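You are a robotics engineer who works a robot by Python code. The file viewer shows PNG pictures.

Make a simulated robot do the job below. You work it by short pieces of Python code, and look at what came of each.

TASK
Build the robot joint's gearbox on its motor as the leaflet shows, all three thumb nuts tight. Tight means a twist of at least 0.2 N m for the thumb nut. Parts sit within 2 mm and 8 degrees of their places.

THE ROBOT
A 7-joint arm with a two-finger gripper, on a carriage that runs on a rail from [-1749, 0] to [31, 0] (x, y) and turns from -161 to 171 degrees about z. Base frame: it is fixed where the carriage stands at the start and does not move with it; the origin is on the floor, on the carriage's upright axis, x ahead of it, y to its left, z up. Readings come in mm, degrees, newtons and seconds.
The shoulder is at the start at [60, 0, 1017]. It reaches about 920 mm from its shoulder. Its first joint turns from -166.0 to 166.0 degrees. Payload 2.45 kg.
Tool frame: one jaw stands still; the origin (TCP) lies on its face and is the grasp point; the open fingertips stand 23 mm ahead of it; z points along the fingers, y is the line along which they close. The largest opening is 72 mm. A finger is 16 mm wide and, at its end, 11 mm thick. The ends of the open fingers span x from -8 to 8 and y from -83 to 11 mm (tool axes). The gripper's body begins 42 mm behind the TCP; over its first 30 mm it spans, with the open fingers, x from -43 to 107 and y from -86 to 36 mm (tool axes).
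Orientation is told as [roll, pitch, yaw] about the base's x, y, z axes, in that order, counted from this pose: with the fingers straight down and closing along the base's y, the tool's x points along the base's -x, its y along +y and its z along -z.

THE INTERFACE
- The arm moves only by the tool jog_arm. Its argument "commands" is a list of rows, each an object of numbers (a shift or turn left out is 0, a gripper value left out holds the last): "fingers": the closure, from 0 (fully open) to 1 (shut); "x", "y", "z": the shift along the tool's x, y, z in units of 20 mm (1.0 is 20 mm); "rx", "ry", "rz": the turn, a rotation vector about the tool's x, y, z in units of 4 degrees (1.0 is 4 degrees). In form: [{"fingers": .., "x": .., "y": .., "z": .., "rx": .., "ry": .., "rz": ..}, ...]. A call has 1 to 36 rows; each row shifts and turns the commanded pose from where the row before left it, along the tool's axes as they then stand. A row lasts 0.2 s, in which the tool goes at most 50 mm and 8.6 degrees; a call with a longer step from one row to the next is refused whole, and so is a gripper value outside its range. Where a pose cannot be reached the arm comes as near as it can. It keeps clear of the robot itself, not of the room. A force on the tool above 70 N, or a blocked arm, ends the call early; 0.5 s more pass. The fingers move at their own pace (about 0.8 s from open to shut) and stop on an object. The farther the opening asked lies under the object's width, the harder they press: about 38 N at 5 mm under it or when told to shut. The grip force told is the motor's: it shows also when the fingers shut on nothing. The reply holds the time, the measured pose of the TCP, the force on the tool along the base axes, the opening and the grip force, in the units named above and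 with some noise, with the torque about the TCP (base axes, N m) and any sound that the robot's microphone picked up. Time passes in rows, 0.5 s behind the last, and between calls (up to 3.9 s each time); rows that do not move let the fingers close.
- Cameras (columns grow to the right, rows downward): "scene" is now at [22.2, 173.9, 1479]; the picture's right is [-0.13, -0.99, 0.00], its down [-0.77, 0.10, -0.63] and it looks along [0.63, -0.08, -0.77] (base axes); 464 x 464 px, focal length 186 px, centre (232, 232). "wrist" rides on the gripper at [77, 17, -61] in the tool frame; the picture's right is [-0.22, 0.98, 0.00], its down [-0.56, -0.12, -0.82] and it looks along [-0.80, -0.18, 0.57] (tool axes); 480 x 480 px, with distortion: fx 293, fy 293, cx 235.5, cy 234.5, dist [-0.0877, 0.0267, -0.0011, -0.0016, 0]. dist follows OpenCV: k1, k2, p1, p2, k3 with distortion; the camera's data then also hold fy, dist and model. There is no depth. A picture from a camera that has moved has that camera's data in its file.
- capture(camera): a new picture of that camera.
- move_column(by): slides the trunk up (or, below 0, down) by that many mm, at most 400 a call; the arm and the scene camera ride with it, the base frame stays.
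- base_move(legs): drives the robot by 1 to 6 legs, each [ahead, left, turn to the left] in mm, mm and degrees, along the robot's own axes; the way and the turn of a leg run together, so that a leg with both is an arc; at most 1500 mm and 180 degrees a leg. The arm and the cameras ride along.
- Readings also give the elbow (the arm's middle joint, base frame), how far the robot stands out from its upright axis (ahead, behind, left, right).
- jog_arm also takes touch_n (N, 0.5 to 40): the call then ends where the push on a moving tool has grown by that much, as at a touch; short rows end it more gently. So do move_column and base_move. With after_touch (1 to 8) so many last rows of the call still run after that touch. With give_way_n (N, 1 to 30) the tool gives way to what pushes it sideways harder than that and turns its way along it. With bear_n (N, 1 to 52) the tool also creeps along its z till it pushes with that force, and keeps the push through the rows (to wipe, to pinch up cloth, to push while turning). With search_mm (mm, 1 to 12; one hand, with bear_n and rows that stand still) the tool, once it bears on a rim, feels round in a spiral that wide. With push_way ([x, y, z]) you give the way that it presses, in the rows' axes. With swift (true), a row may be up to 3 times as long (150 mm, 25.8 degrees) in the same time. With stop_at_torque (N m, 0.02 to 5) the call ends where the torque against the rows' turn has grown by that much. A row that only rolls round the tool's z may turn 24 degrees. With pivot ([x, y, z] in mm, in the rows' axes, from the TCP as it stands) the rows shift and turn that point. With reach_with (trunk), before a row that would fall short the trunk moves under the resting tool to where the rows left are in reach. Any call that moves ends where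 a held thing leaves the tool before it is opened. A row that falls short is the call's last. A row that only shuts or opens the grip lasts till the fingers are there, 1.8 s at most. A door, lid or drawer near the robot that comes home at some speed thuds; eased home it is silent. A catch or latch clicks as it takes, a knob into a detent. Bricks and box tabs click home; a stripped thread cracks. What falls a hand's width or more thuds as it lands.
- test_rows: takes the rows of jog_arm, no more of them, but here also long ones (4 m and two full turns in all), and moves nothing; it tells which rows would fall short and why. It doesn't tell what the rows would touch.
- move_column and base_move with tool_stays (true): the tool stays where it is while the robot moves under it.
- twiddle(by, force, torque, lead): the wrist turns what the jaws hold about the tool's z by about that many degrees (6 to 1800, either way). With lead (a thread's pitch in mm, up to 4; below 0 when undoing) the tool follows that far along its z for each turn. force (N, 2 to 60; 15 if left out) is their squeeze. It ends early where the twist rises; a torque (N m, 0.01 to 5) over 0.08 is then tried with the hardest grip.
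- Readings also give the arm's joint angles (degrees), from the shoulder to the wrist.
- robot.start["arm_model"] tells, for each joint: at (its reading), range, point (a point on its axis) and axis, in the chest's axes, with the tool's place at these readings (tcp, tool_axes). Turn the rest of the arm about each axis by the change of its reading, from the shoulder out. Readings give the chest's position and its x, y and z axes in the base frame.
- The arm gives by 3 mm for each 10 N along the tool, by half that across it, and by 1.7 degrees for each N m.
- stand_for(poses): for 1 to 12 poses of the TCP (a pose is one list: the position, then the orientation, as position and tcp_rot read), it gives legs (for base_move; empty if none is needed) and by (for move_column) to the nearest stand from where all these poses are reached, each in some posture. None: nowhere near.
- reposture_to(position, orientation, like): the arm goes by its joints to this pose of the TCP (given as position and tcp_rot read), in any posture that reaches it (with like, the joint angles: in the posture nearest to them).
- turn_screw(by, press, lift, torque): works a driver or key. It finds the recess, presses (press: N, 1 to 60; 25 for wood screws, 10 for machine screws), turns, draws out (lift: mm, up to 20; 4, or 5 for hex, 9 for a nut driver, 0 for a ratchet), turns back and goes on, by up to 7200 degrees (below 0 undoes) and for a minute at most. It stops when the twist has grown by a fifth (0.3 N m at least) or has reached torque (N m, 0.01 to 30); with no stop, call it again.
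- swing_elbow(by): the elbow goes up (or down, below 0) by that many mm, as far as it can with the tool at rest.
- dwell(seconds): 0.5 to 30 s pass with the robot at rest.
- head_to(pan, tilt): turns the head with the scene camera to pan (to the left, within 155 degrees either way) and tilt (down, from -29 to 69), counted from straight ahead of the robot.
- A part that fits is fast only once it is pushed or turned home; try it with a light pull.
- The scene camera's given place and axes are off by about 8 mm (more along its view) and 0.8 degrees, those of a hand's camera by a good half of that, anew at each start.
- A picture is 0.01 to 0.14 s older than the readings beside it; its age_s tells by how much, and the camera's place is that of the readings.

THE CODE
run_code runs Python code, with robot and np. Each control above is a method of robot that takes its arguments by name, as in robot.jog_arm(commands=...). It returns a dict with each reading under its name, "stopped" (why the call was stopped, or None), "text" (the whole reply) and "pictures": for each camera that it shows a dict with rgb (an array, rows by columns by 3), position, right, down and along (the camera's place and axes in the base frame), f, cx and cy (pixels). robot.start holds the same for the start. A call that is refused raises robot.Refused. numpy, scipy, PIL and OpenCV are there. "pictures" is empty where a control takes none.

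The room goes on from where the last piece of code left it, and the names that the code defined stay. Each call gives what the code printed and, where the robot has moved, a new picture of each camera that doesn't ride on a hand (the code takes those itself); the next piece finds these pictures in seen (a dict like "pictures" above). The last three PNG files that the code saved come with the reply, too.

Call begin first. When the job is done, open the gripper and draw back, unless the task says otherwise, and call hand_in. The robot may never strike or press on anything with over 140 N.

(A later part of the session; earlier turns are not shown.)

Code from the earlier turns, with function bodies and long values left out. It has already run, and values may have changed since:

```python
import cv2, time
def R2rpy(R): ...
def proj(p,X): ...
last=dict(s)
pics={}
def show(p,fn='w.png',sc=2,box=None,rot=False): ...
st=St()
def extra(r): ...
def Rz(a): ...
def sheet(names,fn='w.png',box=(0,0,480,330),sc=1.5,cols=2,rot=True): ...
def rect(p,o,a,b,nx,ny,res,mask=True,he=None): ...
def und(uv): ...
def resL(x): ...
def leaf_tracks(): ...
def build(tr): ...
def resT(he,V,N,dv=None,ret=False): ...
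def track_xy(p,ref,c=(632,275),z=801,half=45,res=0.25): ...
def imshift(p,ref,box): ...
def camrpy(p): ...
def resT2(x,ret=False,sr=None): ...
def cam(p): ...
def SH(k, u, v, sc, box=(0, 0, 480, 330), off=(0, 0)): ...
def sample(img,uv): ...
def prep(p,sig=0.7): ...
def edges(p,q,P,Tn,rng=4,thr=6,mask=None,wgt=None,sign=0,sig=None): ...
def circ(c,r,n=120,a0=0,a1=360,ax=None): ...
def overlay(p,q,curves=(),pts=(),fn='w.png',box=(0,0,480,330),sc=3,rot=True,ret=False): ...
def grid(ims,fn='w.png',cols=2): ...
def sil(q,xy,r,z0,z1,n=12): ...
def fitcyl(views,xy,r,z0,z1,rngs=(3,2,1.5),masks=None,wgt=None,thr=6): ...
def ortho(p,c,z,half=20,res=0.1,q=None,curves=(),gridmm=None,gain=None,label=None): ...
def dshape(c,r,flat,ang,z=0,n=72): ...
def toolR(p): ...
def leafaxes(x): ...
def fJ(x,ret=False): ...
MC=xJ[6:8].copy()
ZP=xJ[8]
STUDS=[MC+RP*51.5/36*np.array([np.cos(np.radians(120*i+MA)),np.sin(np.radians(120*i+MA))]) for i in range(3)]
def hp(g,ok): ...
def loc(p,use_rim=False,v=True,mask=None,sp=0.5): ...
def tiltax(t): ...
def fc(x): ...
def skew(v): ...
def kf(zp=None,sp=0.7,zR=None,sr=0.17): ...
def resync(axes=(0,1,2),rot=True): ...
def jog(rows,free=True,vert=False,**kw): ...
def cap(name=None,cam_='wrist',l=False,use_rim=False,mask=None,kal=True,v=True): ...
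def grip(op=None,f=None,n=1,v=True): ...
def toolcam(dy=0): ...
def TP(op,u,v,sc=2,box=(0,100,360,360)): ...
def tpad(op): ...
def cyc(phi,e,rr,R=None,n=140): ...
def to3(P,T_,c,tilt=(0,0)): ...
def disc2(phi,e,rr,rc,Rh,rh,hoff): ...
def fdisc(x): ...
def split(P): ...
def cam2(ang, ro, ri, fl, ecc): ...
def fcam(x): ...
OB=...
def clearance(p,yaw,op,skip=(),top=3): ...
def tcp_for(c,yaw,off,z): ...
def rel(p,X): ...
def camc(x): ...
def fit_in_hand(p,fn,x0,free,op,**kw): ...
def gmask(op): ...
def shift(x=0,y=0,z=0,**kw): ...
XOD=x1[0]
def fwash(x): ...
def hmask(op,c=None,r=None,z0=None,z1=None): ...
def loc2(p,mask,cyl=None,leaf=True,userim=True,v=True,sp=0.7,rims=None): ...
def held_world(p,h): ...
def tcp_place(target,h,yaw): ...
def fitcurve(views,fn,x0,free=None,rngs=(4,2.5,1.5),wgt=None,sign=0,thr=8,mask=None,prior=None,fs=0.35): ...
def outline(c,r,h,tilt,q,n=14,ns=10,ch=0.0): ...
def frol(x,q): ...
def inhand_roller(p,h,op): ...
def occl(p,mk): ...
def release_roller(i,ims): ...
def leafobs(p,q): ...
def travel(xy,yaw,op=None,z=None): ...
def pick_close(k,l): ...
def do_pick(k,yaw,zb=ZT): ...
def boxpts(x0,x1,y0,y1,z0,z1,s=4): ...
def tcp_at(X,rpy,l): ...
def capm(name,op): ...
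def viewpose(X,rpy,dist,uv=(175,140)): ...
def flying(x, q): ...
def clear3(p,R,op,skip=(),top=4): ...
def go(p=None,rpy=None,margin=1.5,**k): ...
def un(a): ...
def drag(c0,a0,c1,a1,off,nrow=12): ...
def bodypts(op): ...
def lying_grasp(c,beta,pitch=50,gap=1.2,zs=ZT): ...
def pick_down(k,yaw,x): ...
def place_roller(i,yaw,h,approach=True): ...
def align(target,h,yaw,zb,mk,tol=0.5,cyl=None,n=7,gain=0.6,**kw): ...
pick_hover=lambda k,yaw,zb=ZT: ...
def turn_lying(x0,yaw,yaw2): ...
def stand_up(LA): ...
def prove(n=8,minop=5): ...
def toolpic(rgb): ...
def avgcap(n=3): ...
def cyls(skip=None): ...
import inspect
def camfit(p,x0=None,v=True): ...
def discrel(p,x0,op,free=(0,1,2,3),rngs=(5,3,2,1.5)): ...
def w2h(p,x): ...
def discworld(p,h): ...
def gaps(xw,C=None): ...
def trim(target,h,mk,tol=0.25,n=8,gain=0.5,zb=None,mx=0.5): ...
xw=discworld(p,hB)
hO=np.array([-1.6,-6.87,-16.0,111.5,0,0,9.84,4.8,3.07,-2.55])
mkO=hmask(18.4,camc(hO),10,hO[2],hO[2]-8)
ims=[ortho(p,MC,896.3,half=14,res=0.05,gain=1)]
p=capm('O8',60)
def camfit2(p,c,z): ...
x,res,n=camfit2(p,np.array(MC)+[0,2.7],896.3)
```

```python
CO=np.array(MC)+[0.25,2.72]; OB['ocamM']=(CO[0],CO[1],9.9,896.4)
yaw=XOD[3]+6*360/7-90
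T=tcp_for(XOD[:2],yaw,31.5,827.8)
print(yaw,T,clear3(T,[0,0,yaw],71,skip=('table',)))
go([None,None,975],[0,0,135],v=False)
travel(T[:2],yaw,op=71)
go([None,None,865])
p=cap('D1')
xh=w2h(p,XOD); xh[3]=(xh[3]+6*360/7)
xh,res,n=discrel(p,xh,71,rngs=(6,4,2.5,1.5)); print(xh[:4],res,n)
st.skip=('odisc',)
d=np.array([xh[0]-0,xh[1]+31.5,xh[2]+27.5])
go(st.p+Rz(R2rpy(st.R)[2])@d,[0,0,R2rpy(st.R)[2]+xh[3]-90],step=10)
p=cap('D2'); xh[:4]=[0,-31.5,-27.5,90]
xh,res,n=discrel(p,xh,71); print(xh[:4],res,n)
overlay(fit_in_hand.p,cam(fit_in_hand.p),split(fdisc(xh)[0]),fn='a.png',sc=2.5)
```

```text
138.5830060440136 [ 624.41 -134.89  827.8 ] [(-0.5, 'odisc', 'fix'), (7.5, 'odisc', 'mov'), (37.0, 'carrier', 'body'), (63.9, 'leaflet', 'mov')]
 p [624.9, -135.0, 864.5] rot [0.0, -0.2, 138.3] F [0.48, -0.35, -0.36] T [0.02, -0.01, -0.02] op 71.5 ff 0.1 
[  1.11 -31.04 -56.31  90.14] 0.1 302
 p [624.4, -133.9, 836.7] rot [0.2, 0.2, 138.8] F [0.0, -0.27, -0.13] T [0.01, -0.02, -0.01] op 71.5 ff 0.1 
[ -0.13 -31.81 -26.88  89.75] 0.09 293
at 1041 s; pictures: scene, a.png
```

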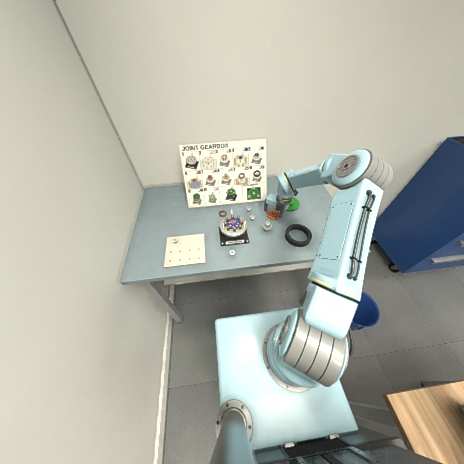

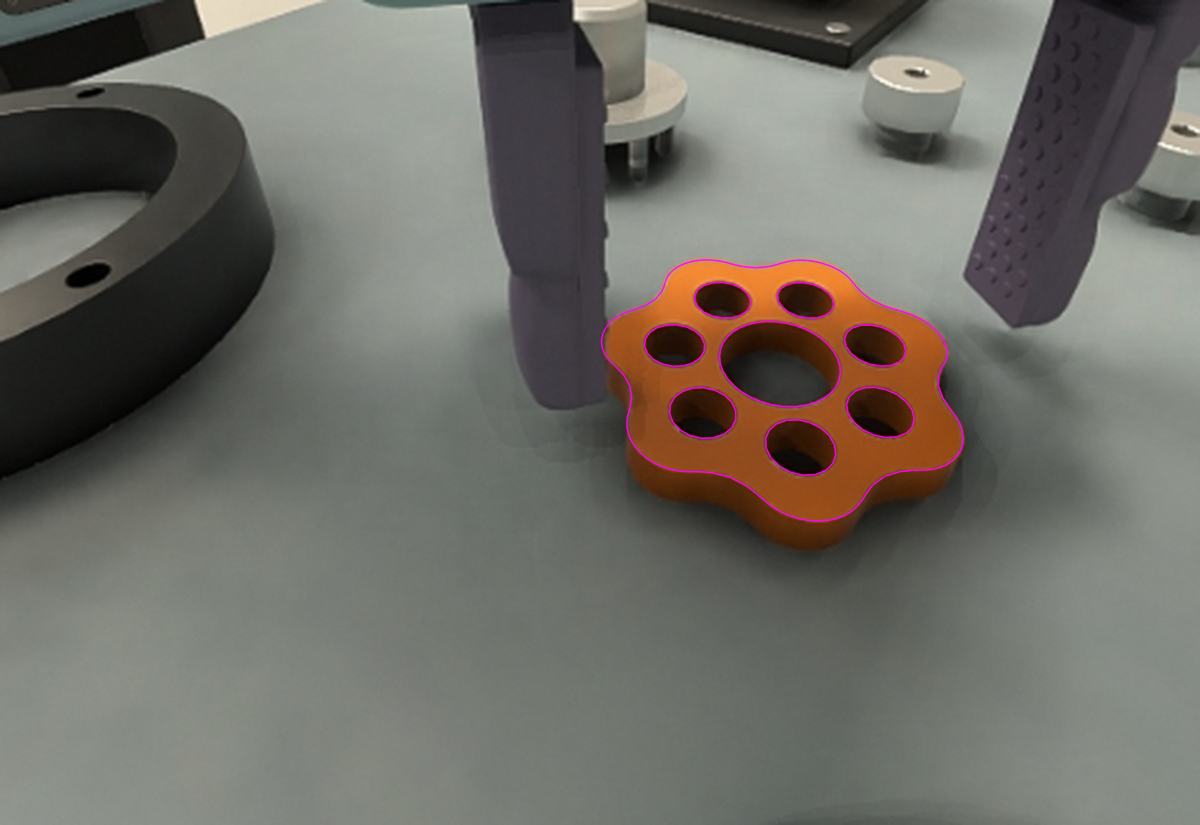

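```python
st.skip=('odisc','table')
go(st.p+[0,0,-8.6],step=3,v=False)
shift(y=-2.3,free=False,v=False)
grip(0,n=2)
go(st.p+[0,0,5],step=2,v=False)
prove(8,50)
p=cap('D3'); xh[:4]=[0,-28.7,-18.4,90]; xh,res,n=discrel(p,xh,60,free=(0,1,2,3,4,5)); print(xh[:4],np.degrees(xh[4:6]),res,n)
hD=xh.copy(); del OB['odisc']; st.skip=()
yawD=244.29-hD[3]
tg=np.array(MC)+[0.1,2.55]
T=tcp_place([*tg,0],hD,yawD); print(T,yawD)
go([None,None,885],step=10,v=False)
prove(3,50)
go([None,None,958],[0,0,yawD],step=12,v=False)
go([T[0],T[1],958],step=12,v=False)
go([None,None,932],step=6)
mkD=hmask(60,hD[:2],32,hD[2],hD[2]-8)
p=cap('D4'); loc2(p,occl(p,mkD),cyl=cyls()); xw=discworld(p,hD); print(xw[:2]-MC,xw[2:4],gaps(xw))
xh,res,n=discrel(p,hD,60,free=(0,1,2,3,4,5)); print(xh[:4],res,n)
show(p,'a.png',sc=2.5,box=(0,0,480,330),rot=True)
```

```text
grip 1.000 p [624.9, -131.1, 827.6] rot [0.1, 0.2, 138.8] F [-0.15, -0.14, -0.09] T [0.03, 0.0, 0.0] op 59.4 ff 36.9 
hold proved 59.4 36.9
[ -0.53 -28.6  -18.17  89.75] [-0.12  0.16] 0.16 263
[533.2   81.55  18.17] 154.5392811641512
 p [624.4, -132.2, 885.5] rot [0.1, 0.3, 138.8] F [0.4, -0.1, -0.4] T [0.01, 0.0, 0.03] op 0.0 ff 29.7 stopped in row 2: the held thing left the tool; the commanded pose is now the measured one
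Traceback (most recent call last):
  File "code135", line 13, in <module>
    prove(3,50)
    ~~~~~^^^^^^
  File "code92", line 6, in prove
    if r['stopped'] or r['opening']<minop: brief(r); raise RuntimeError('lost in test %d'%i)
                                                     ^^^^^^^^^^^^^^^^^^^^^^^^^^^^^^^^^^^^^^^
RuntimeError: lost in test 0
at 1057 s; pictures: scene
```

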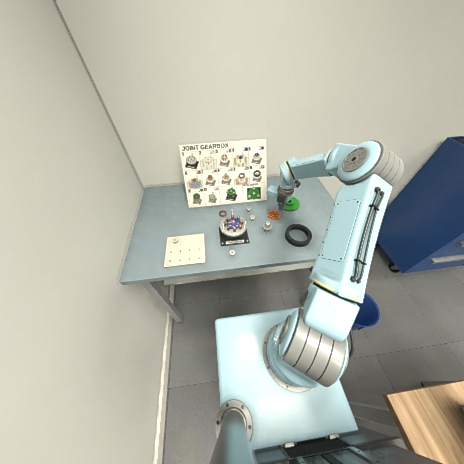

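```python
print(last['text'])
grip(71.5,n=1)
p=cap('D5')
show(p,'a.png',sc=2,rot=True)
```

```text
t: 1057.0
position: [624.4, -132.2, 885.5]
tcp_rot: [0.1, 0.3, 138.8]
wrist_force: [0.4, -0.1, -0.4]
torque: [0.01, 0.0, 0.03]
opening: 0.0
finger_force: 29.7
joint angles: [36.1, 53.0, 39.0, 88.0, -56.0, 62.2, -139.8]
elbow: [349.5, -181.0, 1235.8]
joints allow a turn about the tool's z of: [360.0, -40.0]
trunk travel left (down, up): [-500.0, 90.0]
robot x, y, heading: [1.1, -0.5, -0.1]
stands out: [695.0, 1959.0, 227.0, 259.0]
chest position: [-0.2, 0.8, 1017.6]
chest axes: [[1.0, 0.0, 0.0001], [0.0, 1.0, 0.0002], [-0.0001, -0.0002, 1.0]]
head pan, tilt: [-7.4, 50.8]
stopped in row 2: the held thing left the tool; the commanded pose is now the measured one
grip 0.004 p [624.4, -132.1, 885.4] rot [0.1, 0.3, 138.8] F [-0.2, -0.12, -0.01] T [0.01, -0.03, 0.01] op 71.3 ff 0.1
at 1058 s; pictures: scene, a.png
```

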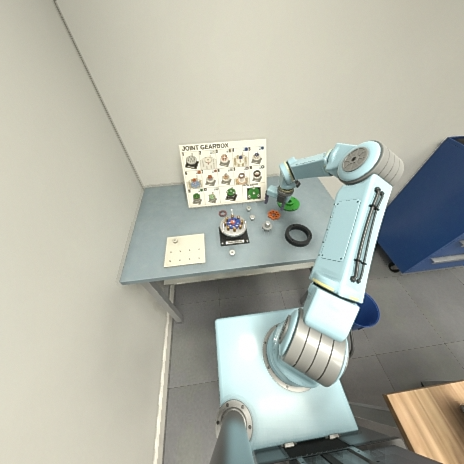

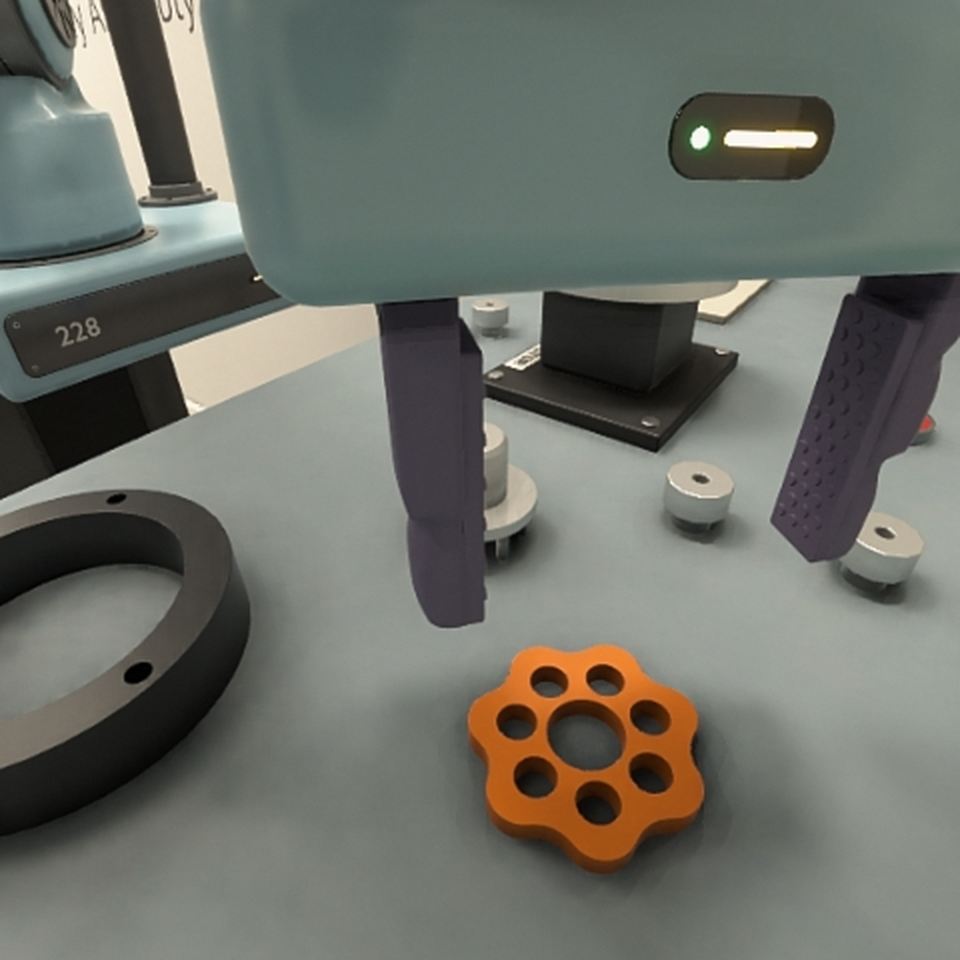

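```python
def pickdisc(x0):
    st.skip=()
    p=cap('D6'); xh=w2h(p,x0); xh[3]=90+((xh[3]-90+180/7)%(360/7)-180/7)
    best=None
    for dx in (-4,0,4):
        for dy in (-4,0,4):
            x=xh.copy(); x[:2]+=[dx,dy]; x,res,n=discrel(p,x,71,free=(0,1,3),rngs=(6,4,2.5,1.5))
            if best is None or n/(res+0.1)>best[0]: best=(n/(res+0.1),x,res,n)
    xh,res,n=discrel(p,best[1],71); print(xh[:4],res,n); assert n>250 and res<0.3
    st.skip=('table',)
    d=np.array([xh[0]-0,xh[1]+31.5,xh[2]+30]); y0=R2rpy(st.R)[2]; c=st.p+Rz(y0)@xh[:3]; y1=y0+xh[3]-90
    go(c+Rz(y1)@[0,31.5,30],[0,0,y1],step=10,v=False)
    p=cap('D7'); xh[:4]=[0,-31.5,-30,90]
    xh,res,n=discrel(p,xh,71); print(xh[:4],res,n); assert n>250 and res<0.3
    go(st.p+Rz(y1)@[xh[0],xh[1]+31.5,xh[2]+18.4],step=3,v=False)
    shift(y=-2.1,free=False,v=False)
    grip(0,n=2)
    go(st.p+[0,0,40],step=5,v=False)
    prove(9,50)
    p=cap('D3'); xh[:4]=[0,-28.7,-18.4,90]; xh,res,n=discrel(p,xh,60,free=(0,1,2,3,4,5)); print(xh[:4],np.degrees(xh[4:6]),res,n)
    return xh
hD=pickdisc(XOD)
```

```text
[ -3.3  -27.24 -75.77  91.69] 0.06 302
[ -0.03 -30.57 -29.51  90.11] 0.14 289
grip 1.000 p [626.5, -136.3, 828.2] rot [0.0, 0.3, 140.2] F [0.05, 0.24, -0.16] T [0.0, -0.05, 0.03] op 59.3 ff 37.1 
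hold proved 59.3 36.8
[  0.07 -28.74 -19.02  90.1 ] [-0.04 -0.07] 0.18 252
at 1075 s; pictures: scene
```

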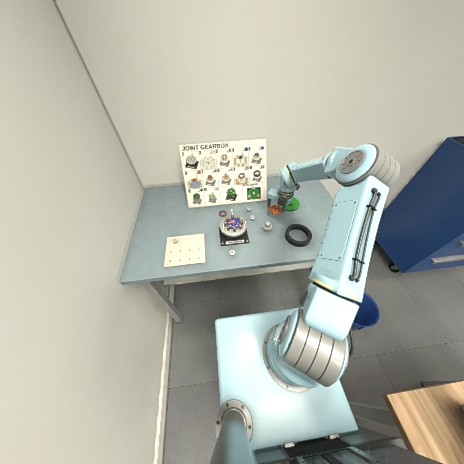

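```python
st.skip=()
yawD=244.29-hD[3]
tg=np.array(MC)+[0.1,2.55]
T=tcp_place([*tg,0],hD,yawD); print(T,yawD)
go([None,None,890],[0,0,yawD],step=6,astep=3,v=False)
prove(5,50)
p=cap(); xh,res,n=discrel(p,hD,60,free=(0,1,2,3,4,5)); print(xh[:4],np.degrees(xh[4:6]),res,n)
go([None,None,958],step=10,v=False)
go([T[0],T[1],958],step=12,v=False)
go([None,None,932],step=6)
mkD=hmask(60,hD[:2],32,hD[2],hD[2]-8)
p=cap('D4'); loc2(p,occl(p,mkD),cyl=cyls()); xw=discworld(p,hD); print(xw[:2]-MC,xw[2:4],gaps(xw))
xh,res,n=discrel(p,hD,60,free=(0,1,2,3,4,5)); print(xh[:4],res,n)
show(p,'a.png',sc=2.5,box=(0,0,480,330),rot=True)
```

```text
[533.52  81.24  19.02] 154.1927417428705
hold proved 59.3 37.0
[ -0.02 -28.69 -18.94  90.12] [-0.04 -0.08] 0.17 257
 p [534.3, 80.1, 931.2] rot [-0.2, 0.0, 154.2] F [-0.37, 0.0, -0.62] T [0.0, 0.04, -0.01] op 59.3 ff 37.0 
loc2 leaf 0 edges 125 tcp [533.07  80.69 932.21] sd [0.03 0.03 0.12] res 0.56 rpy [ -0.15   0.05 154.15]
[-0.3   2.02] [913.27 244.25] [6.76 7.04 7.   6.55 6.3  6.26 6.32 6.51]
[ -2.81 -28.47 -19.43  87.12] 0.21 258
at 1090 s; pictures: scene, a.png
```

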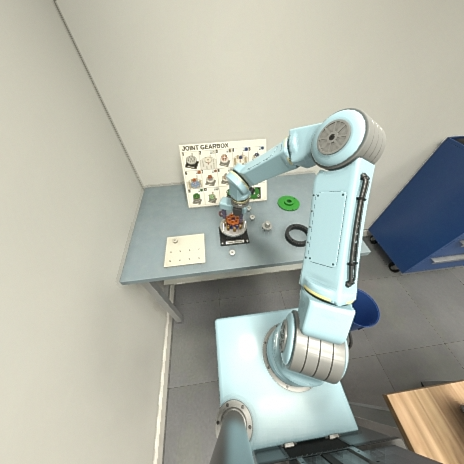

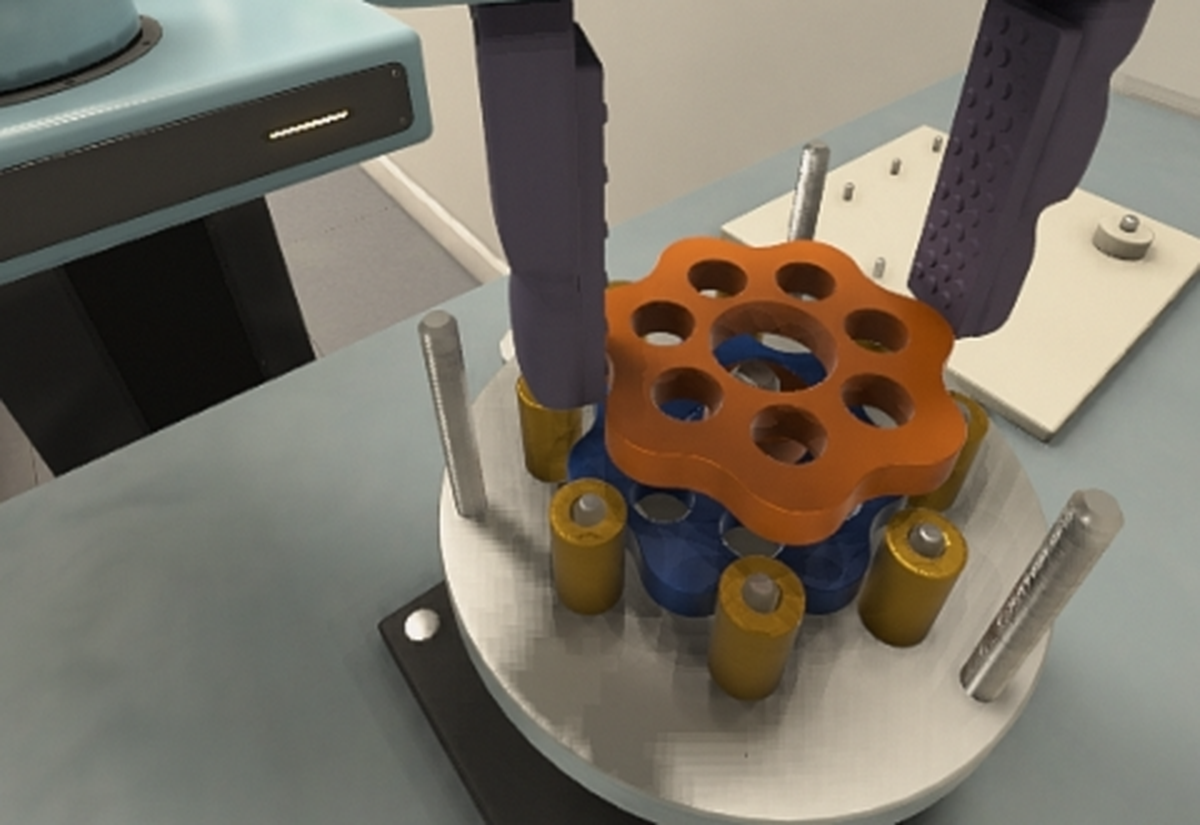

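```python
for i in range(2):
    p=cap('D8'); xh,res,n=discrel(p,xh,60,free=(0,1,2,3,4,5),rngs=(3,2,1.5)); print(xh[:4],np.degrees(xh[4:6]),res,n)
overlay(fit_in_hand.p,cam(fit_in_hand.p),split(fdisc(xh)[0]),fn='a.png',sc=4,box=(80,80,300,260))
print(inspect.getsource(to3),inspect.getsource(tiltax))
```

```text
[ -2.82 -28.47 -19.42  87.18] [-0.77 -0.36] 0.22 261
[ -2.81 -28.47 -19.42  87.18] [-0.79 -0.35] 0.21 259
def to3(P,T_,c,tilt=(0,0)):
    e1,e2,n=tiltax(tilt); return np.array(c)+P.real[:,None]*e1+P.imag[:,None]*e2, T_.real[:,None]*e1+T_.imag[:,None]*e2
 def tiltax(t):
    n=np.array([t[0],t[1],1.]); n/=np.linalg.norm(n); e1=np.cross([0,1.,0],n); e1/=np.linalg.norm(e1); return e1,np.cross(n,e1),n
at 1090 s; pictures: a.png
```

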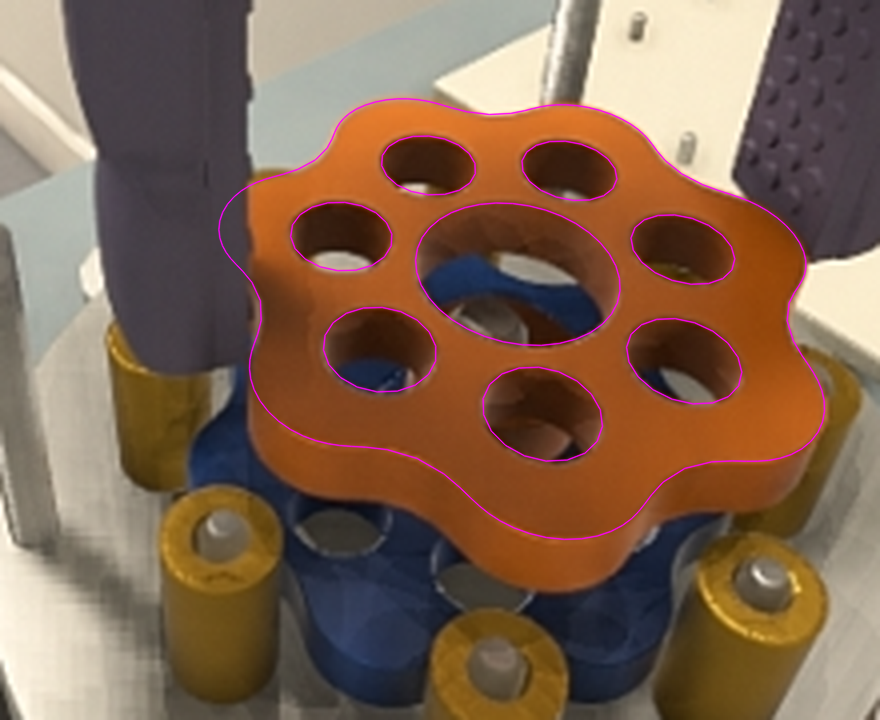

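```python
p=pics['D4']; q=cam(p)
cur=[]
for s in STUDS:
    cur+= [circ([s[0],s[1],924],3,24)[0],(circ([s[0],s[1],ZP],3,24)[0],(0,255,0))]
overlay(p,q,cur,fn='a.png',sc=2.5)
hD=xh.copy(); yawD=244.29-hD[3]
T=tcp_place([*tg,0],hD,yawD); print(T,yawD)
print(clear3([T[0],T[1],920],[0,0,yawD],63,skip=('shaft',),top=6))
```

```text
[532.31  82.01  19.42] 157.10905827033906
[(-2.2, 'pin5', 'fix'), (-1.7, 'pin2', 'mov'), (3.5, 'pin6', 'fix'), (3.7, 'pin1', 'mov'), (8.1, 'stud2', 'fix'), (9.4, 'bdiscM', 'fix')]
at 1090 s; pictures: a.png
```

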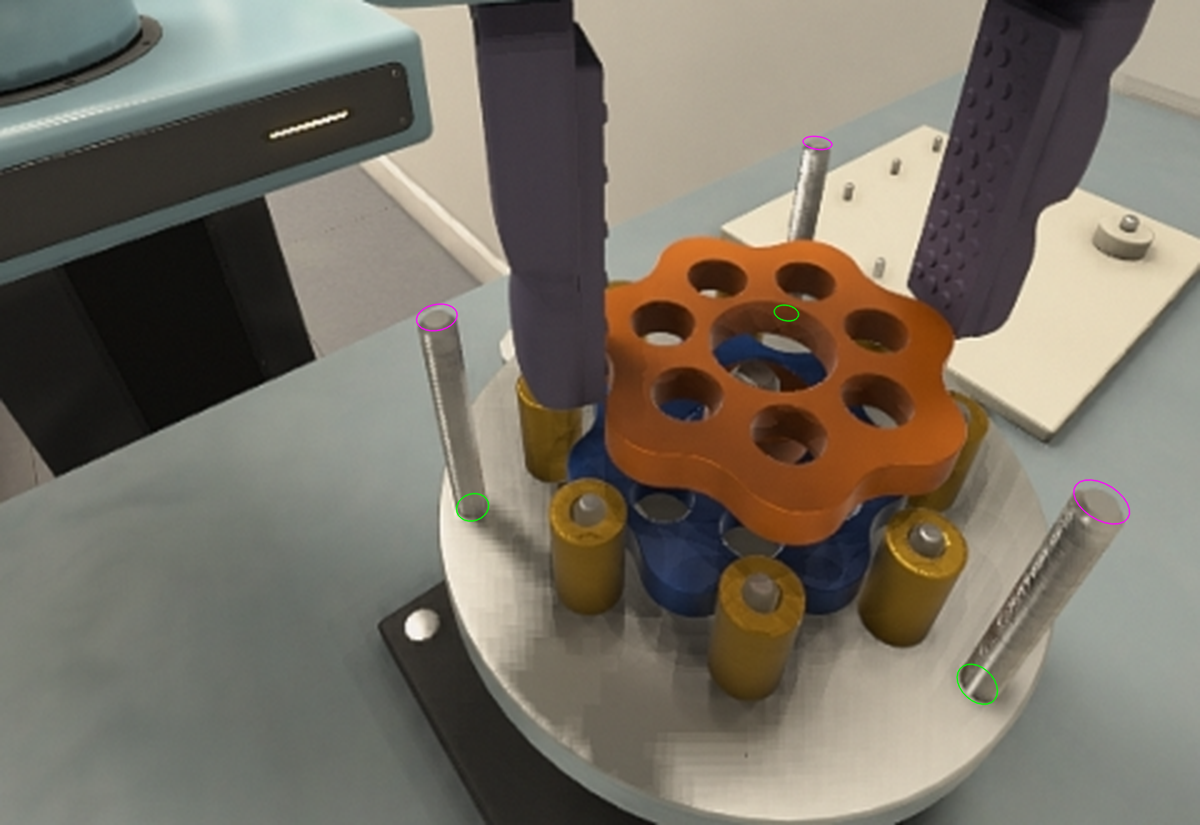

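```python
st.skip=('shaft','ocamM','bdiscM')+tuple('pin%d'%i for i in range(8))
mkD=hmask(60,hD[:2],32,hD[2],hD[2]-8)
go([T[0]+0.2,T[1]+0.3,927],[0,0,yawD],step=2,astep=1.5,v=False)
p=cap(); xh,res,n=discrel(p,hD,60,free=(0,1,2,3,4,5),rngs=(3,2,1.5)); print(xh[:4],np.degrees(xh[4:6]),res,n)
p,e=trim(tg,hD,mkD,tol=0.35,n=5)
xw=discworld(p,hD); print(xw[:2]-MC,xw[2:4],gaps(xw))
r=go([None,None,920.2],step=0.8,touch_n=2.5,vert=True,free=False)
p=cap('D9'); loc2(p,occl(p,mkD),cyl=cyls()); xh,res,n=discrel(p,hD,60,free=(0,1,2,3,4,5),rngs=(3,2,1.5)); print(xh[:4],np.degrees(xh[4:6]),res,n)
xw=discworld(p,xh); print(xw[:2]-MC,xw[2:4],gaps(xw))
show(p,'a.png',sc=2.5,box=(0,0,480,330),rot=True)
```

```text
[ -3.16 -28.23 -19.1   87.08] [-0.63 -0.1 ] 0.22 261
  trim [ 0.15 -0.28] 907.54 [-0.3, -0.5, -0.5]
[0.25 2.27] [907.54 244.4 ] [6.42 6.5  6.75 6.98 6.86 6.73 6.56 6.48]
 p [531.9, 82.6, 922.4] rot [-0.1, 0.0, 157.2] F [0.1, -0.2, 0.0] T [0.02, 0.0, 0.01] op 59.3 ff 37.1 stopped in row 7: the force on the tool changed by as much as was asked; the commanded pose now lies on the row's line, as far along as the tool got
loc2 leaf 0 edges 124 tcp [532.58  81.58 923.57] sd [0.03 0.03 0.12] res 0.57 rpy [ -0.15   0.11 157.21]
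[ -3.13 -28.25 -19.14  87.08] [-0.72 -0.06] 0.22 264
[0.59 1.86] [904.51 244.29] [5.9  6.24 7.1  7.44 7.01 6.55 6.17 5.94]
at 1093 s; pictures: scene, a.png
```

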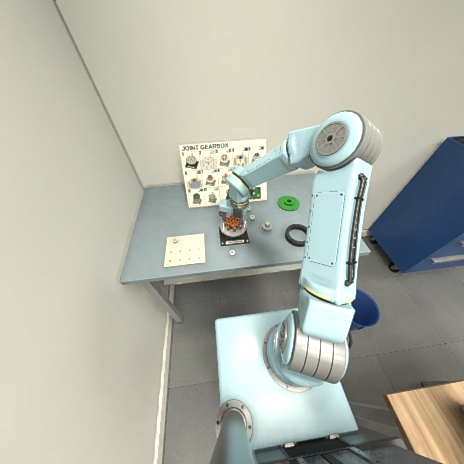

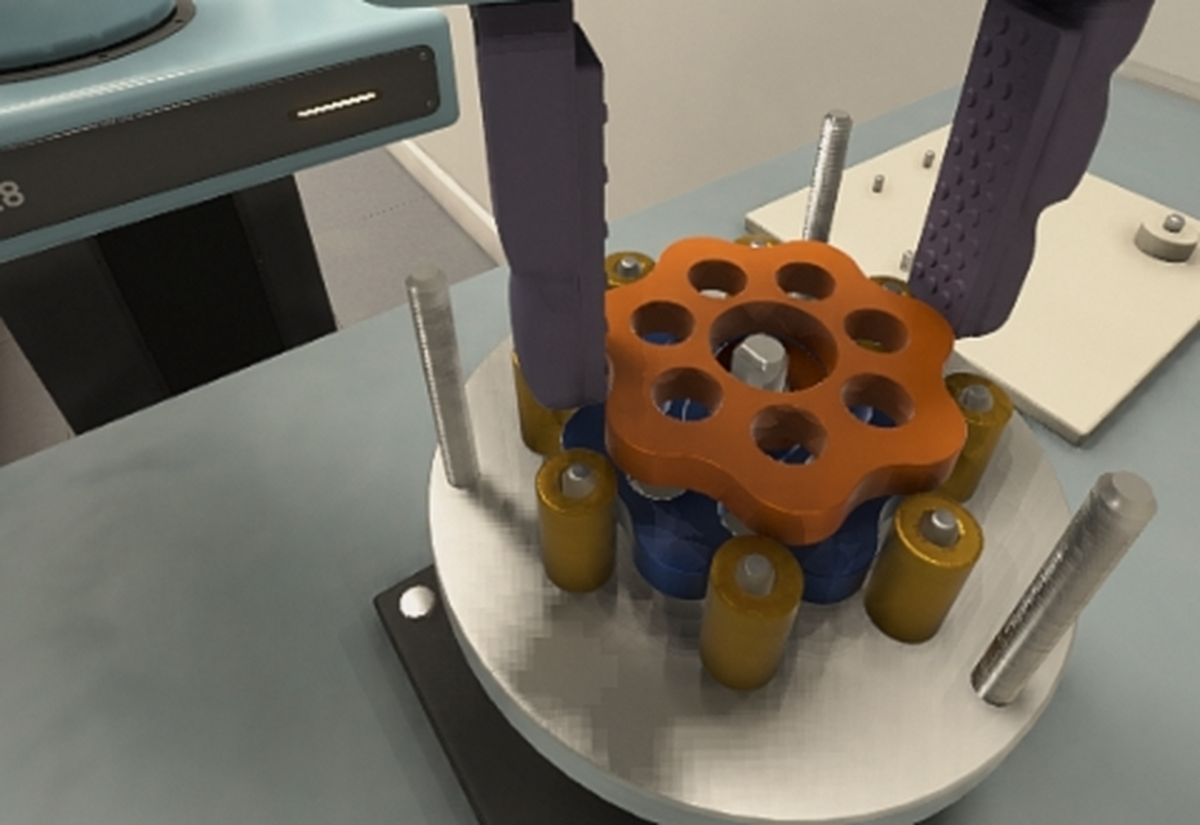

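```python
hD=(hD+xh)/2; hD[:3]=xh[:3]*0.7+hD[:3]*0.3
tg=np.array(MC)+[0.2,2.65]
go(st.p+[0,0,1.2],free=False,v=False)
p,e=trim(tg,hD,mkD,tol=0.3,n=6,gain=0.6)
r=go([None,None,920.2],step=0.8,touch_n=2.5,vert=True,free=False)
p=cap('D10'); loc2(p,occl(p,mkD),cyl=cyls()); xh,res,n=discrel(p,hD,60,free=(0,1,2,3,4,5),rngs=(3,2,1.5)); print(xh[:4],np.degrees(xh[4:6]),res,n)
xw=discworld(p,xh); print(xw[:2]-MC,xw[2:4],gaps(xw))
show(p,'a.png',sc=2.5,box=(0,0,480,330),rot=True)
```

```text
trim [ 0.33 -0.78] 905.43 [-0.1, 0.5, -0.3]
  trim [-0.41  0.3 ] 905.33 [0.1, -0.3, -0.3]
  trim [0.47 0.18] 905.11 [0.2, -0.7, -0.6]
  trim [0.52 0.2 ] 905.11 [0.0, 0.2, -1.1]
  trim [-0.18 -0.29] 905.83 [-0.6, 1.0, -0.2]
  trim [-0.02 -0.34] 905.54 [-0.2, 1.0, 1.1]
 p [532.6, 83.0, 921.9] rot [0.0, 0.0, 157.2] F [-0.08, -0.45, -0.32] T [0.01, -0.01, 0.0] op 59.3 ff 37.0 
loc2 leaf 0 edges 126 tcp [532.23  81.95 921.76] sd [0.03 0.03 0.12] res 0.68 rpy [ -0.07   0.09 157.11]
[ -3.12 -28.27 -19.15  87.1 ] [-0.73 -0.05] 0.23 267
[0.26 2.19] [902.65 244.22] [6.32 6.45 6.81 7.06 6.88 6.69 6.48 6.38]
at 1099 s; pictures: scene, a.png
```

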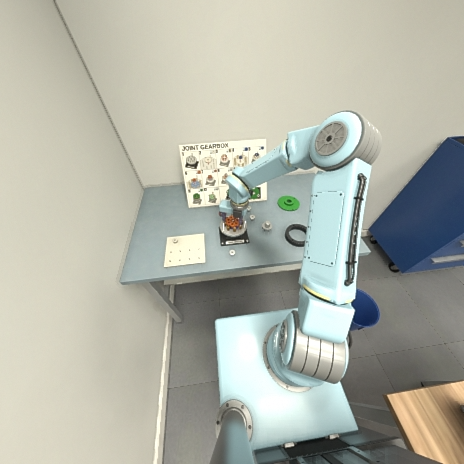

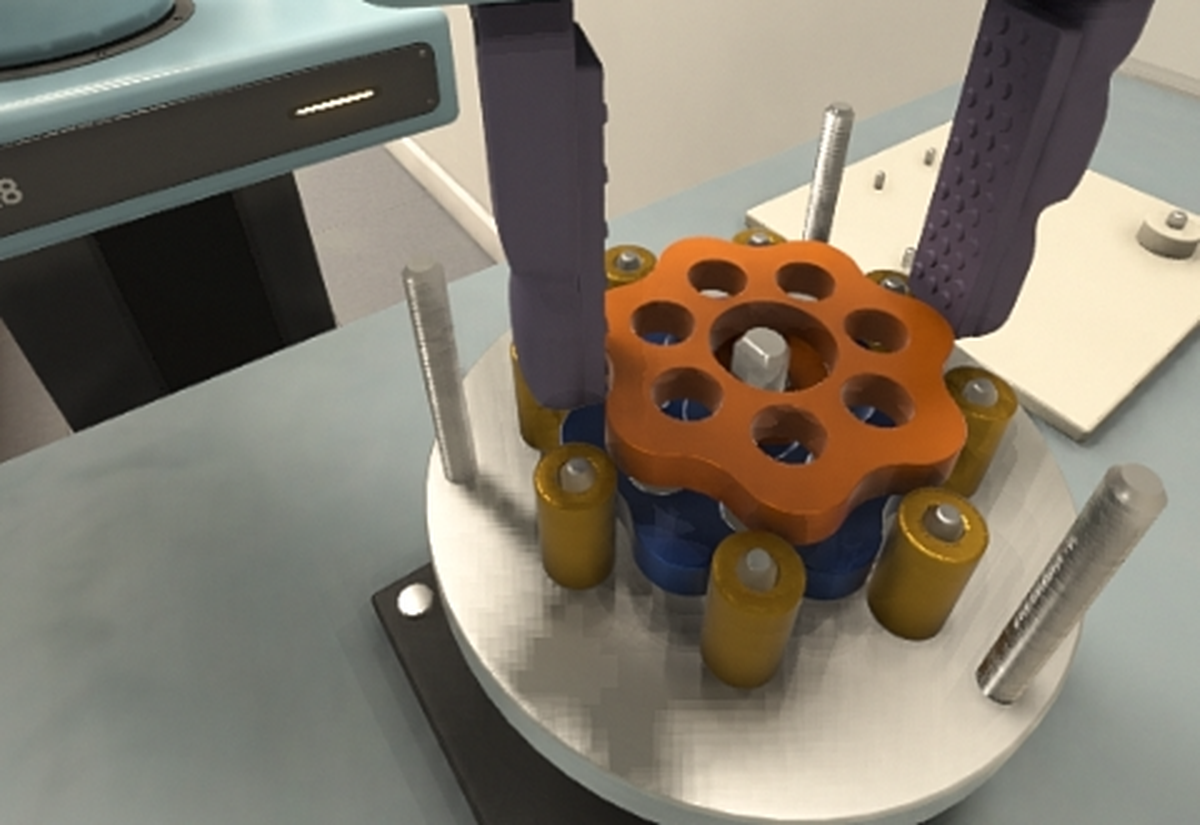

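```python
r=go(st.p+[0,0,-1.5],step=0.7,touch_n=2,vert=True,free=False)
grip(63.5,n=3)
p=capm('D11',63.5)
show(p,'b.png',sc=2.5,box=(0,0,480,330),rot=True)
go(st.p+[0,0,14],step=4,v=False,free=False); go([None,None,965],step=15,v=False); st.skip=()
go([524.7,95.4,966],[0,10,130],fingers=1-66/71.8,v=False)
p=capm('D12',66)
x0=hD.copy(); x0[:6]=[*tg,896.3,90,0,0]
xD,res,n=fitcurve([p,pics['D11']],fdisc,x0,free=[0,1,2,3,4,5],mask=None,rngs=(3,2,1.5)); print(xD[:2]-MC,xD[2:4],np.degrees(xD[4:6]),res,n,gaps(xD))
grid([ortho(p,MC,896.3,half=42,res=0.1,curves=split(fdisc(xD)[0])),ortho(p,MC,896.3,half=14,res=0.04,gain=1)],'a.png')
```

```text
p [531.5, 82.9, 918.8] rot [-0.1, 0.1, 157.1] F [0.84, 0.42, 0.57] T [0.03, -0.04, -0.06] op 59.3 ff 36.5 
grip 0.116 p [531.1, 82.9, 918.8] rot [-0.1, 0.0, 157.1] F [1.24, -0.32, -0.13] T [0.0, 0.02, 0.02] op 63.2 ff 0.1 
loc2 leaf 0 edges 148 tcp [532.31  81.86 919.73] sd [0.03 0.03 0.09] res 0.64 rpy [ -0.09   0.08 157.06]
loc2 leaf 0 edges 165 tcp [525.13  94.95 966.53] sd [0.03 0.04 0.09] res 0.38 rpy [ -0.12   9.79 130.11]
[0.65 2.59] [896.7   90.55] [0.36 0.43] 0.21 424 [6.35 6.16 6.42 7.17 7.26 7.13 6.92 6.62]
at 1105 s; pictures: scene, b.png, a.png
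```

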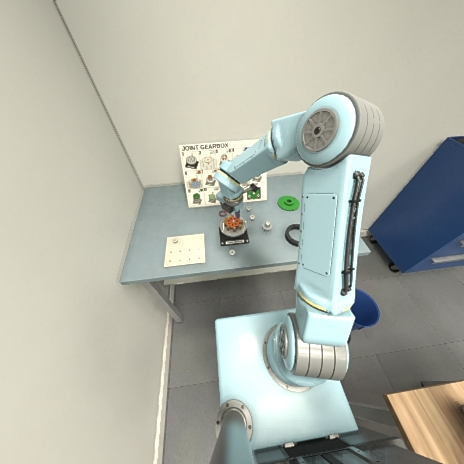

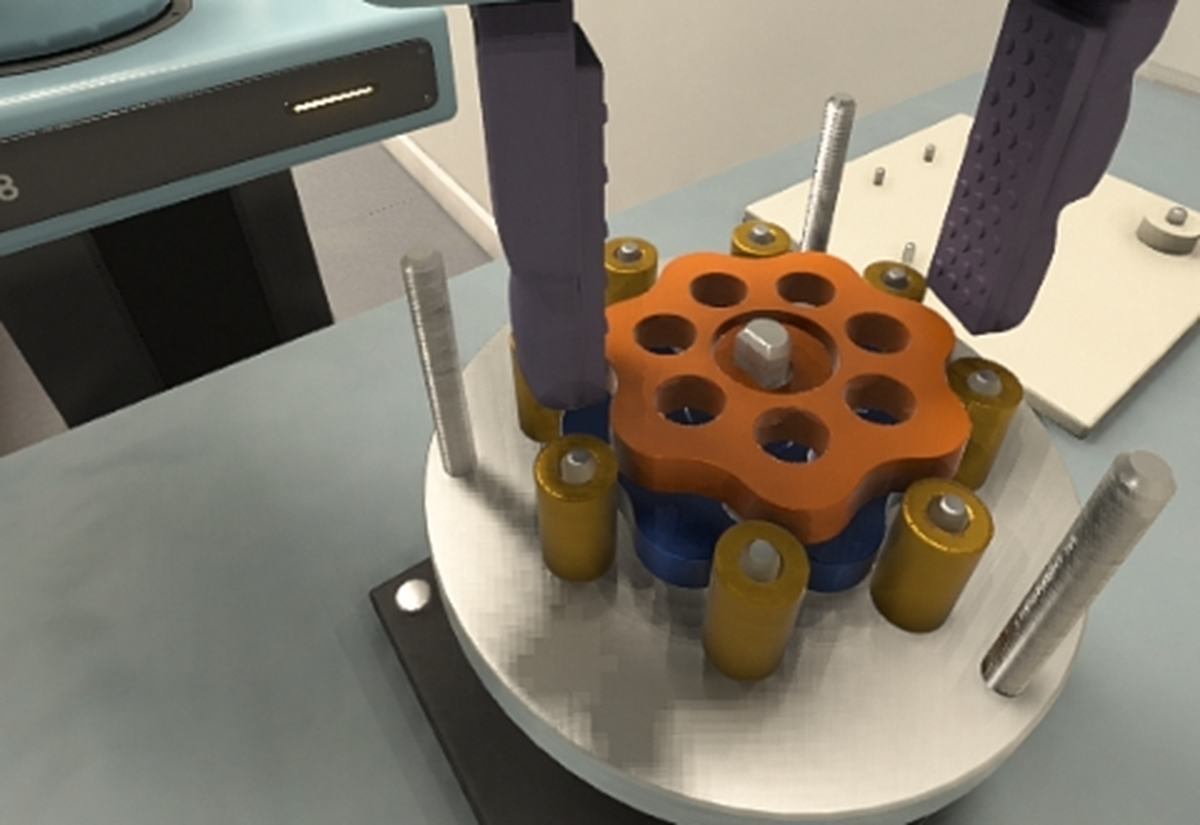

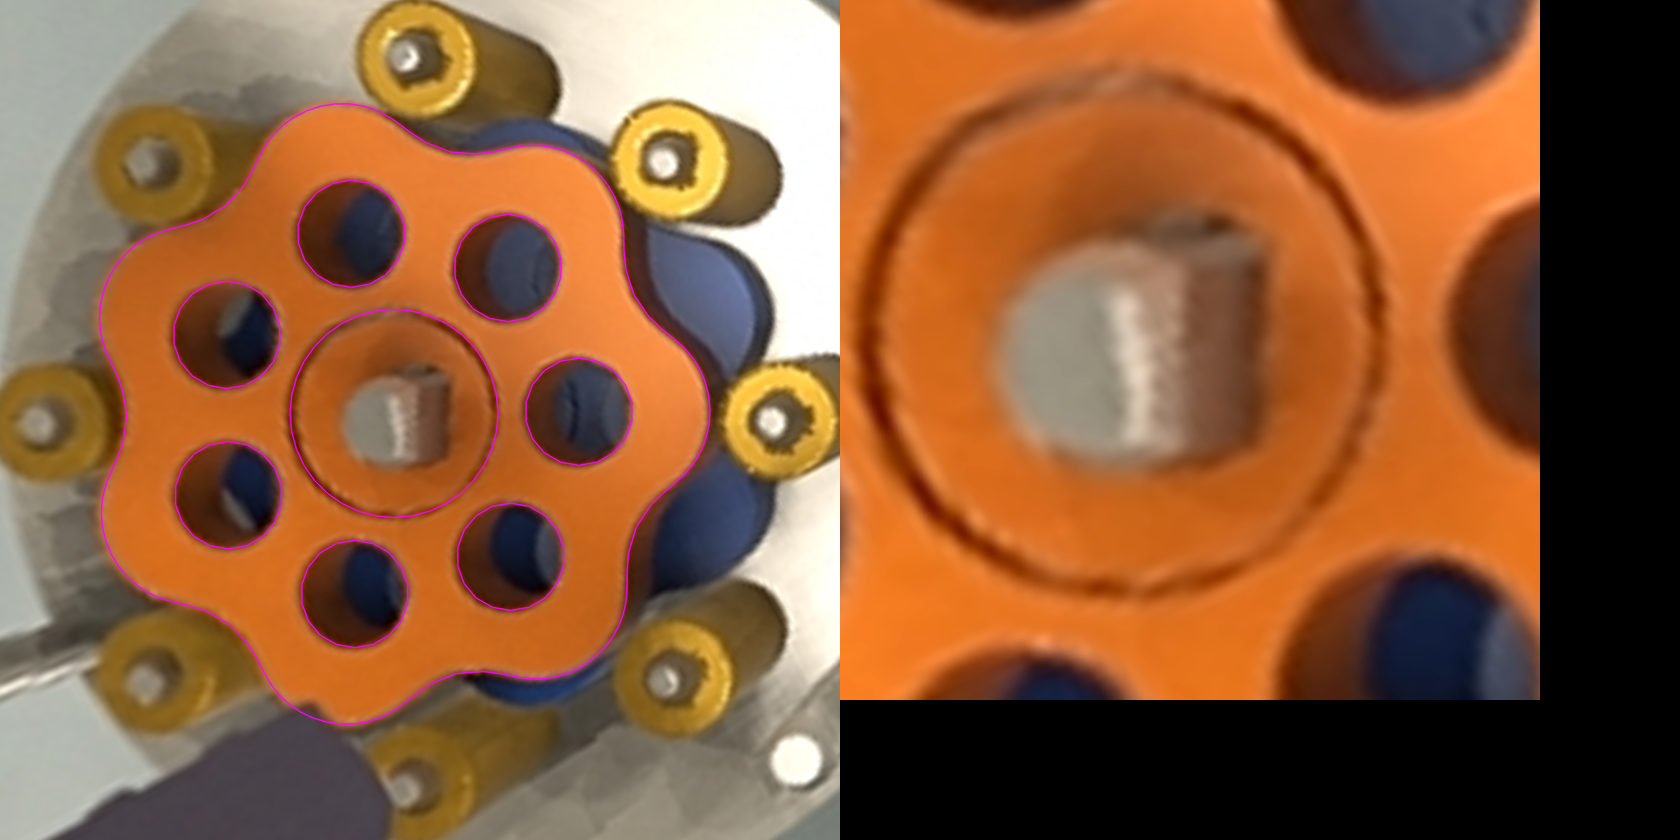

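```python
OB['odiscM']=(xD[0],xD[1],31.6,896.5)
ims=[]
views=[]
for i,(yaw,pit) in enumerate([(110,0),(90,0),(70,0)]):
    T=viewpose([*MC,896.3],[0,pit,yaw],138,uv=(165,130))
    c=clear3(T,[0,pit,yaw],66); print(T,c)
    if c[0][0]<4: continue
    go([T[0],T[1],max(T[2],950)],[0,pit,yaw],v=False); go(T,v=False)
    p=capm('D2%d'%i,66); views.append(p)
    ims.append(ortho(p,MC,896.3,half=14,res=0.05,gain=1))
    x,res,n=fitcurve([p],fdisc,xD,free=[0,1,2,3,4,5],mask=None,rngs=(3,2,1.5)); print(x[:2]-MC,x[2:4],np.degrees(x[4:6]),res,n)
xD,res,n=fitcurve(views+[pics['D12']],fdisc,xD,free=[0,1,2,3,4,5],mask=None,rngs=(3,2,1.5)); print(xD[:2]-MC,xD[2:4],np.degrees(xD[4:6]),res,n)
grid(ims,'a.png',3)
```

```text
[512.8  107.64 942.85] [(20.6, 'pin1', 'mov'), (20.6, 'pin4', 'fix'), (20.7, 'stud0', 'mov'), (23.8, 'pin3', 'fix')]
loc2 leaf 0 edges 126 tcp [512.82 107.42 943.17] sd [0.03 0.04 0.07] res 0.33 rpy [  0.18   0.2  110.05]
[0.64 2.84] [896.04  90.38] [-0.15  0.04] 0.13 302
[515.84 118.77 942.85] [(3.4, 'stud0', 'mov'), (19.6, 'stud1', 'fix'), (20.6, 'pin0', 'mov'), (20.6, 'pin3', 'fix')]
[522.5  128.19 942.85] [(-1.7, 'stud0', 'mov'), (7.8, 'stud1', 'fix'), (20.6, 'pin0', 'mov'), (20.6, 'pin3', 'fix')]
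[0.62 2.85] [896.07  90.46] [-0.11  0.01] 0.13 598
at 1107 s; pictures: scene, a.png
```

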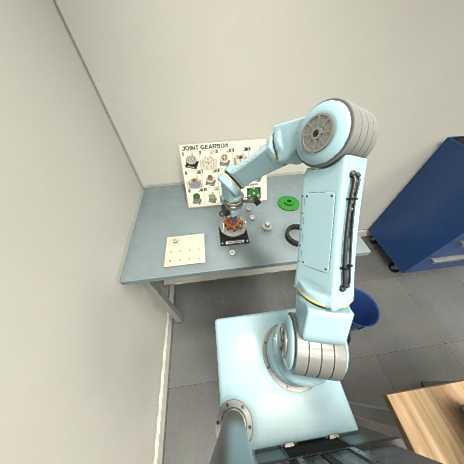

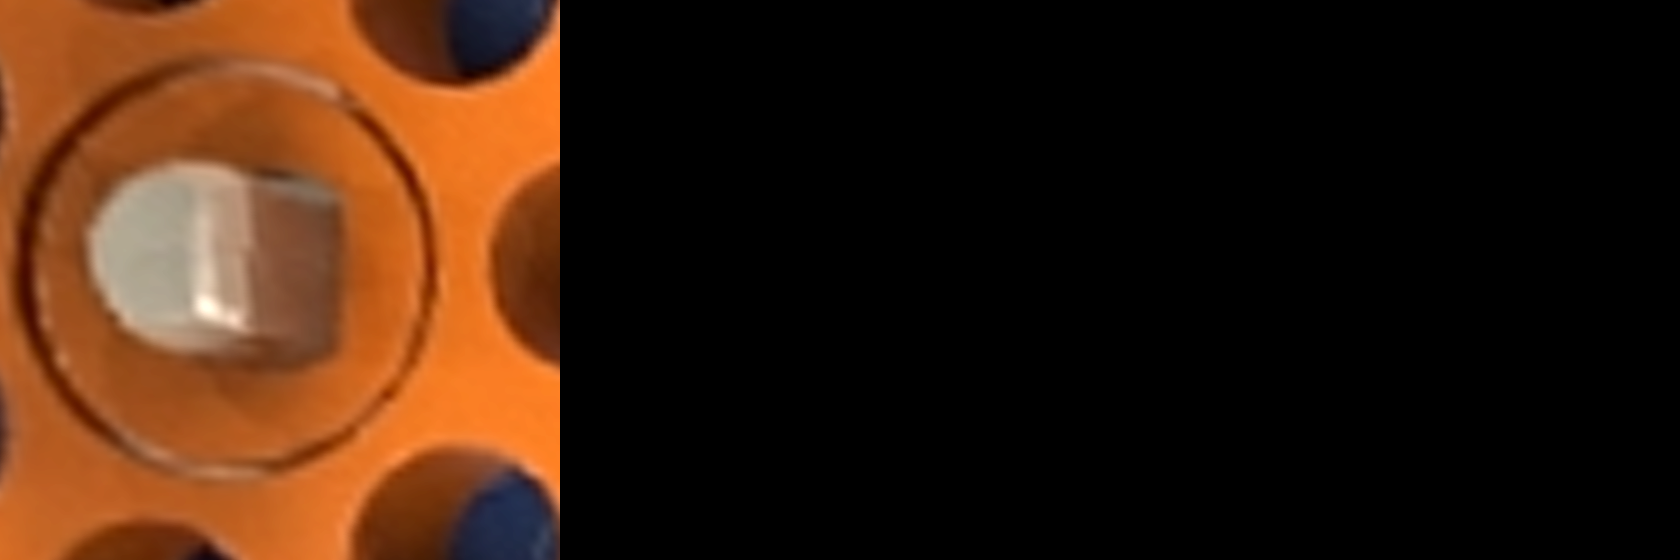

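```python
st.skip=()
go([None,None,975],v=False)
CC=np.array([565.5,-57.4])
for yaw in (135,90,45,0,-45):
    T=tcp_for(CC,yaw,33,0)+Rz(yaw)@[12,0,0]; T[2]=872
    c=clear3(T,[0,0,yaw],71); print(yaw,T,c)
```

```text
135 [533.68 -72.25 872.  ] [(9.5, 'carrier', 'fix'), (14.1, 'carrier', 'mov'), (37.7, 'n2', 'mov'), (48.3, 'table', 'fix')]
90 [532.5 -45.4 872. ] [(9.5, 'carrier', 'fix'), (14.1, 'carrier', 'mov'), (38.4, 'n2', 'mov'), (48.3, 'table', 'fix')]
45 [550.65 -25.58 872.  ] [(9.5, 'carrier', 'fix'), (14.1, 'carrier', 'mov'), (43.1, 'stud2', 'body'), (48.3, 'table', 'fix')]
0 [577.5 -24.4 872. ] [(9.5, 'carrier', 'fix'), (14.1, 'carrier', 'mov'), (48.3, 'table', 'fix'), (48.3, 'table', 'mov')]
-45 [597.32 -42.55 872.  ] [(9.5, 'carrier', 'fix'), (12.0, 'pin6', 'cam'), (14.1, 'carrier', 'mov'), (14.2, 'stud2', 'cam')]
at 1108 s; pictures: scene
```

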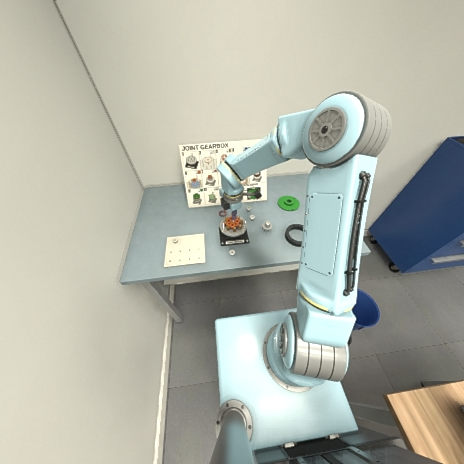

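```python
names=[]
first=True
for yaw in (135,90,45,0):
    T=np.r_[CC,0]-Rz(yaw)@[30,-33,0]; T[2]=872
    if first: travel(T[:2],yaw,op=71); first=False
    go(T,[0,0,yaw],v=False)
    T[2]=852; c=clear3(T,[0,0,yaw],71); print(yaw,T,c)
    if c[0][0]>5: go(T,v=False,step=10)
    p=cap('C%d'%yaw,l=True); names.append('C%d'%yaw)
    go([None,None,874],v=False)
sheet(names,'a.png',box=(70,80,290,260),sc=3.5)
```

```text
135 [ 563.38 -101.95  852.  ] [(14.7, 'carrier', 'fix'), (18.9, 'carrier', 'mov'), (27.5, 'n2', 'mov'), (28.3, 'table', 'fix')]
loc n 0 0 tcp [ 563.44 -102.04  851.97] d [0. 0. 0.] sd [0.5 0.5 0.5] res None rpy [  0.18  -0.03 134.94]
90 [532.5 -87.4 852. ] [(14.7, 'carrier', 'fix'), (18.9, 'carrier', 'mov'), (28.3, 'table', 'fix'), (28.3, 'table', 'mov')]
loc n 0 0 tcp [532.25 -87.11 852.15] d [0. 0. 0.] sd [0.5 0.5 0.5] res None rpy [ 0.09 -0.21 90.39]
45 [520.95 -55.28 852.  ] [(14.7, 'carrier', 'fix'), (18.9, 'carrier', 'mov'), (28.3, 'table', 'fix'), (28.3, 'table', 'mov')]
loc n 5 0 tcp [520.75 -55.7  851.3 ] d [-0.39 -0.59 -0.93] sd [0.53 0.12 0.19] res 0.54 rpy [-0.11 -0.15 45.07]
0 [535.5 -24.4 852. ] [(14.7, 'carrier', 'fix'), (18.9, 'carrier', 'mov'), (24.7, 'ring', 'mov'), (28.3, 'table', 'fix')]
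loc n 27 0 tcp [536.13 -24.32 851.63] d [ 0.78 -0.12 -0.43] sd [0.26 0.08 0.04] res 0.23 rpy [ 0.12 -0.14 -0.09]
at 1124 s; pictures: scene, a.png
```

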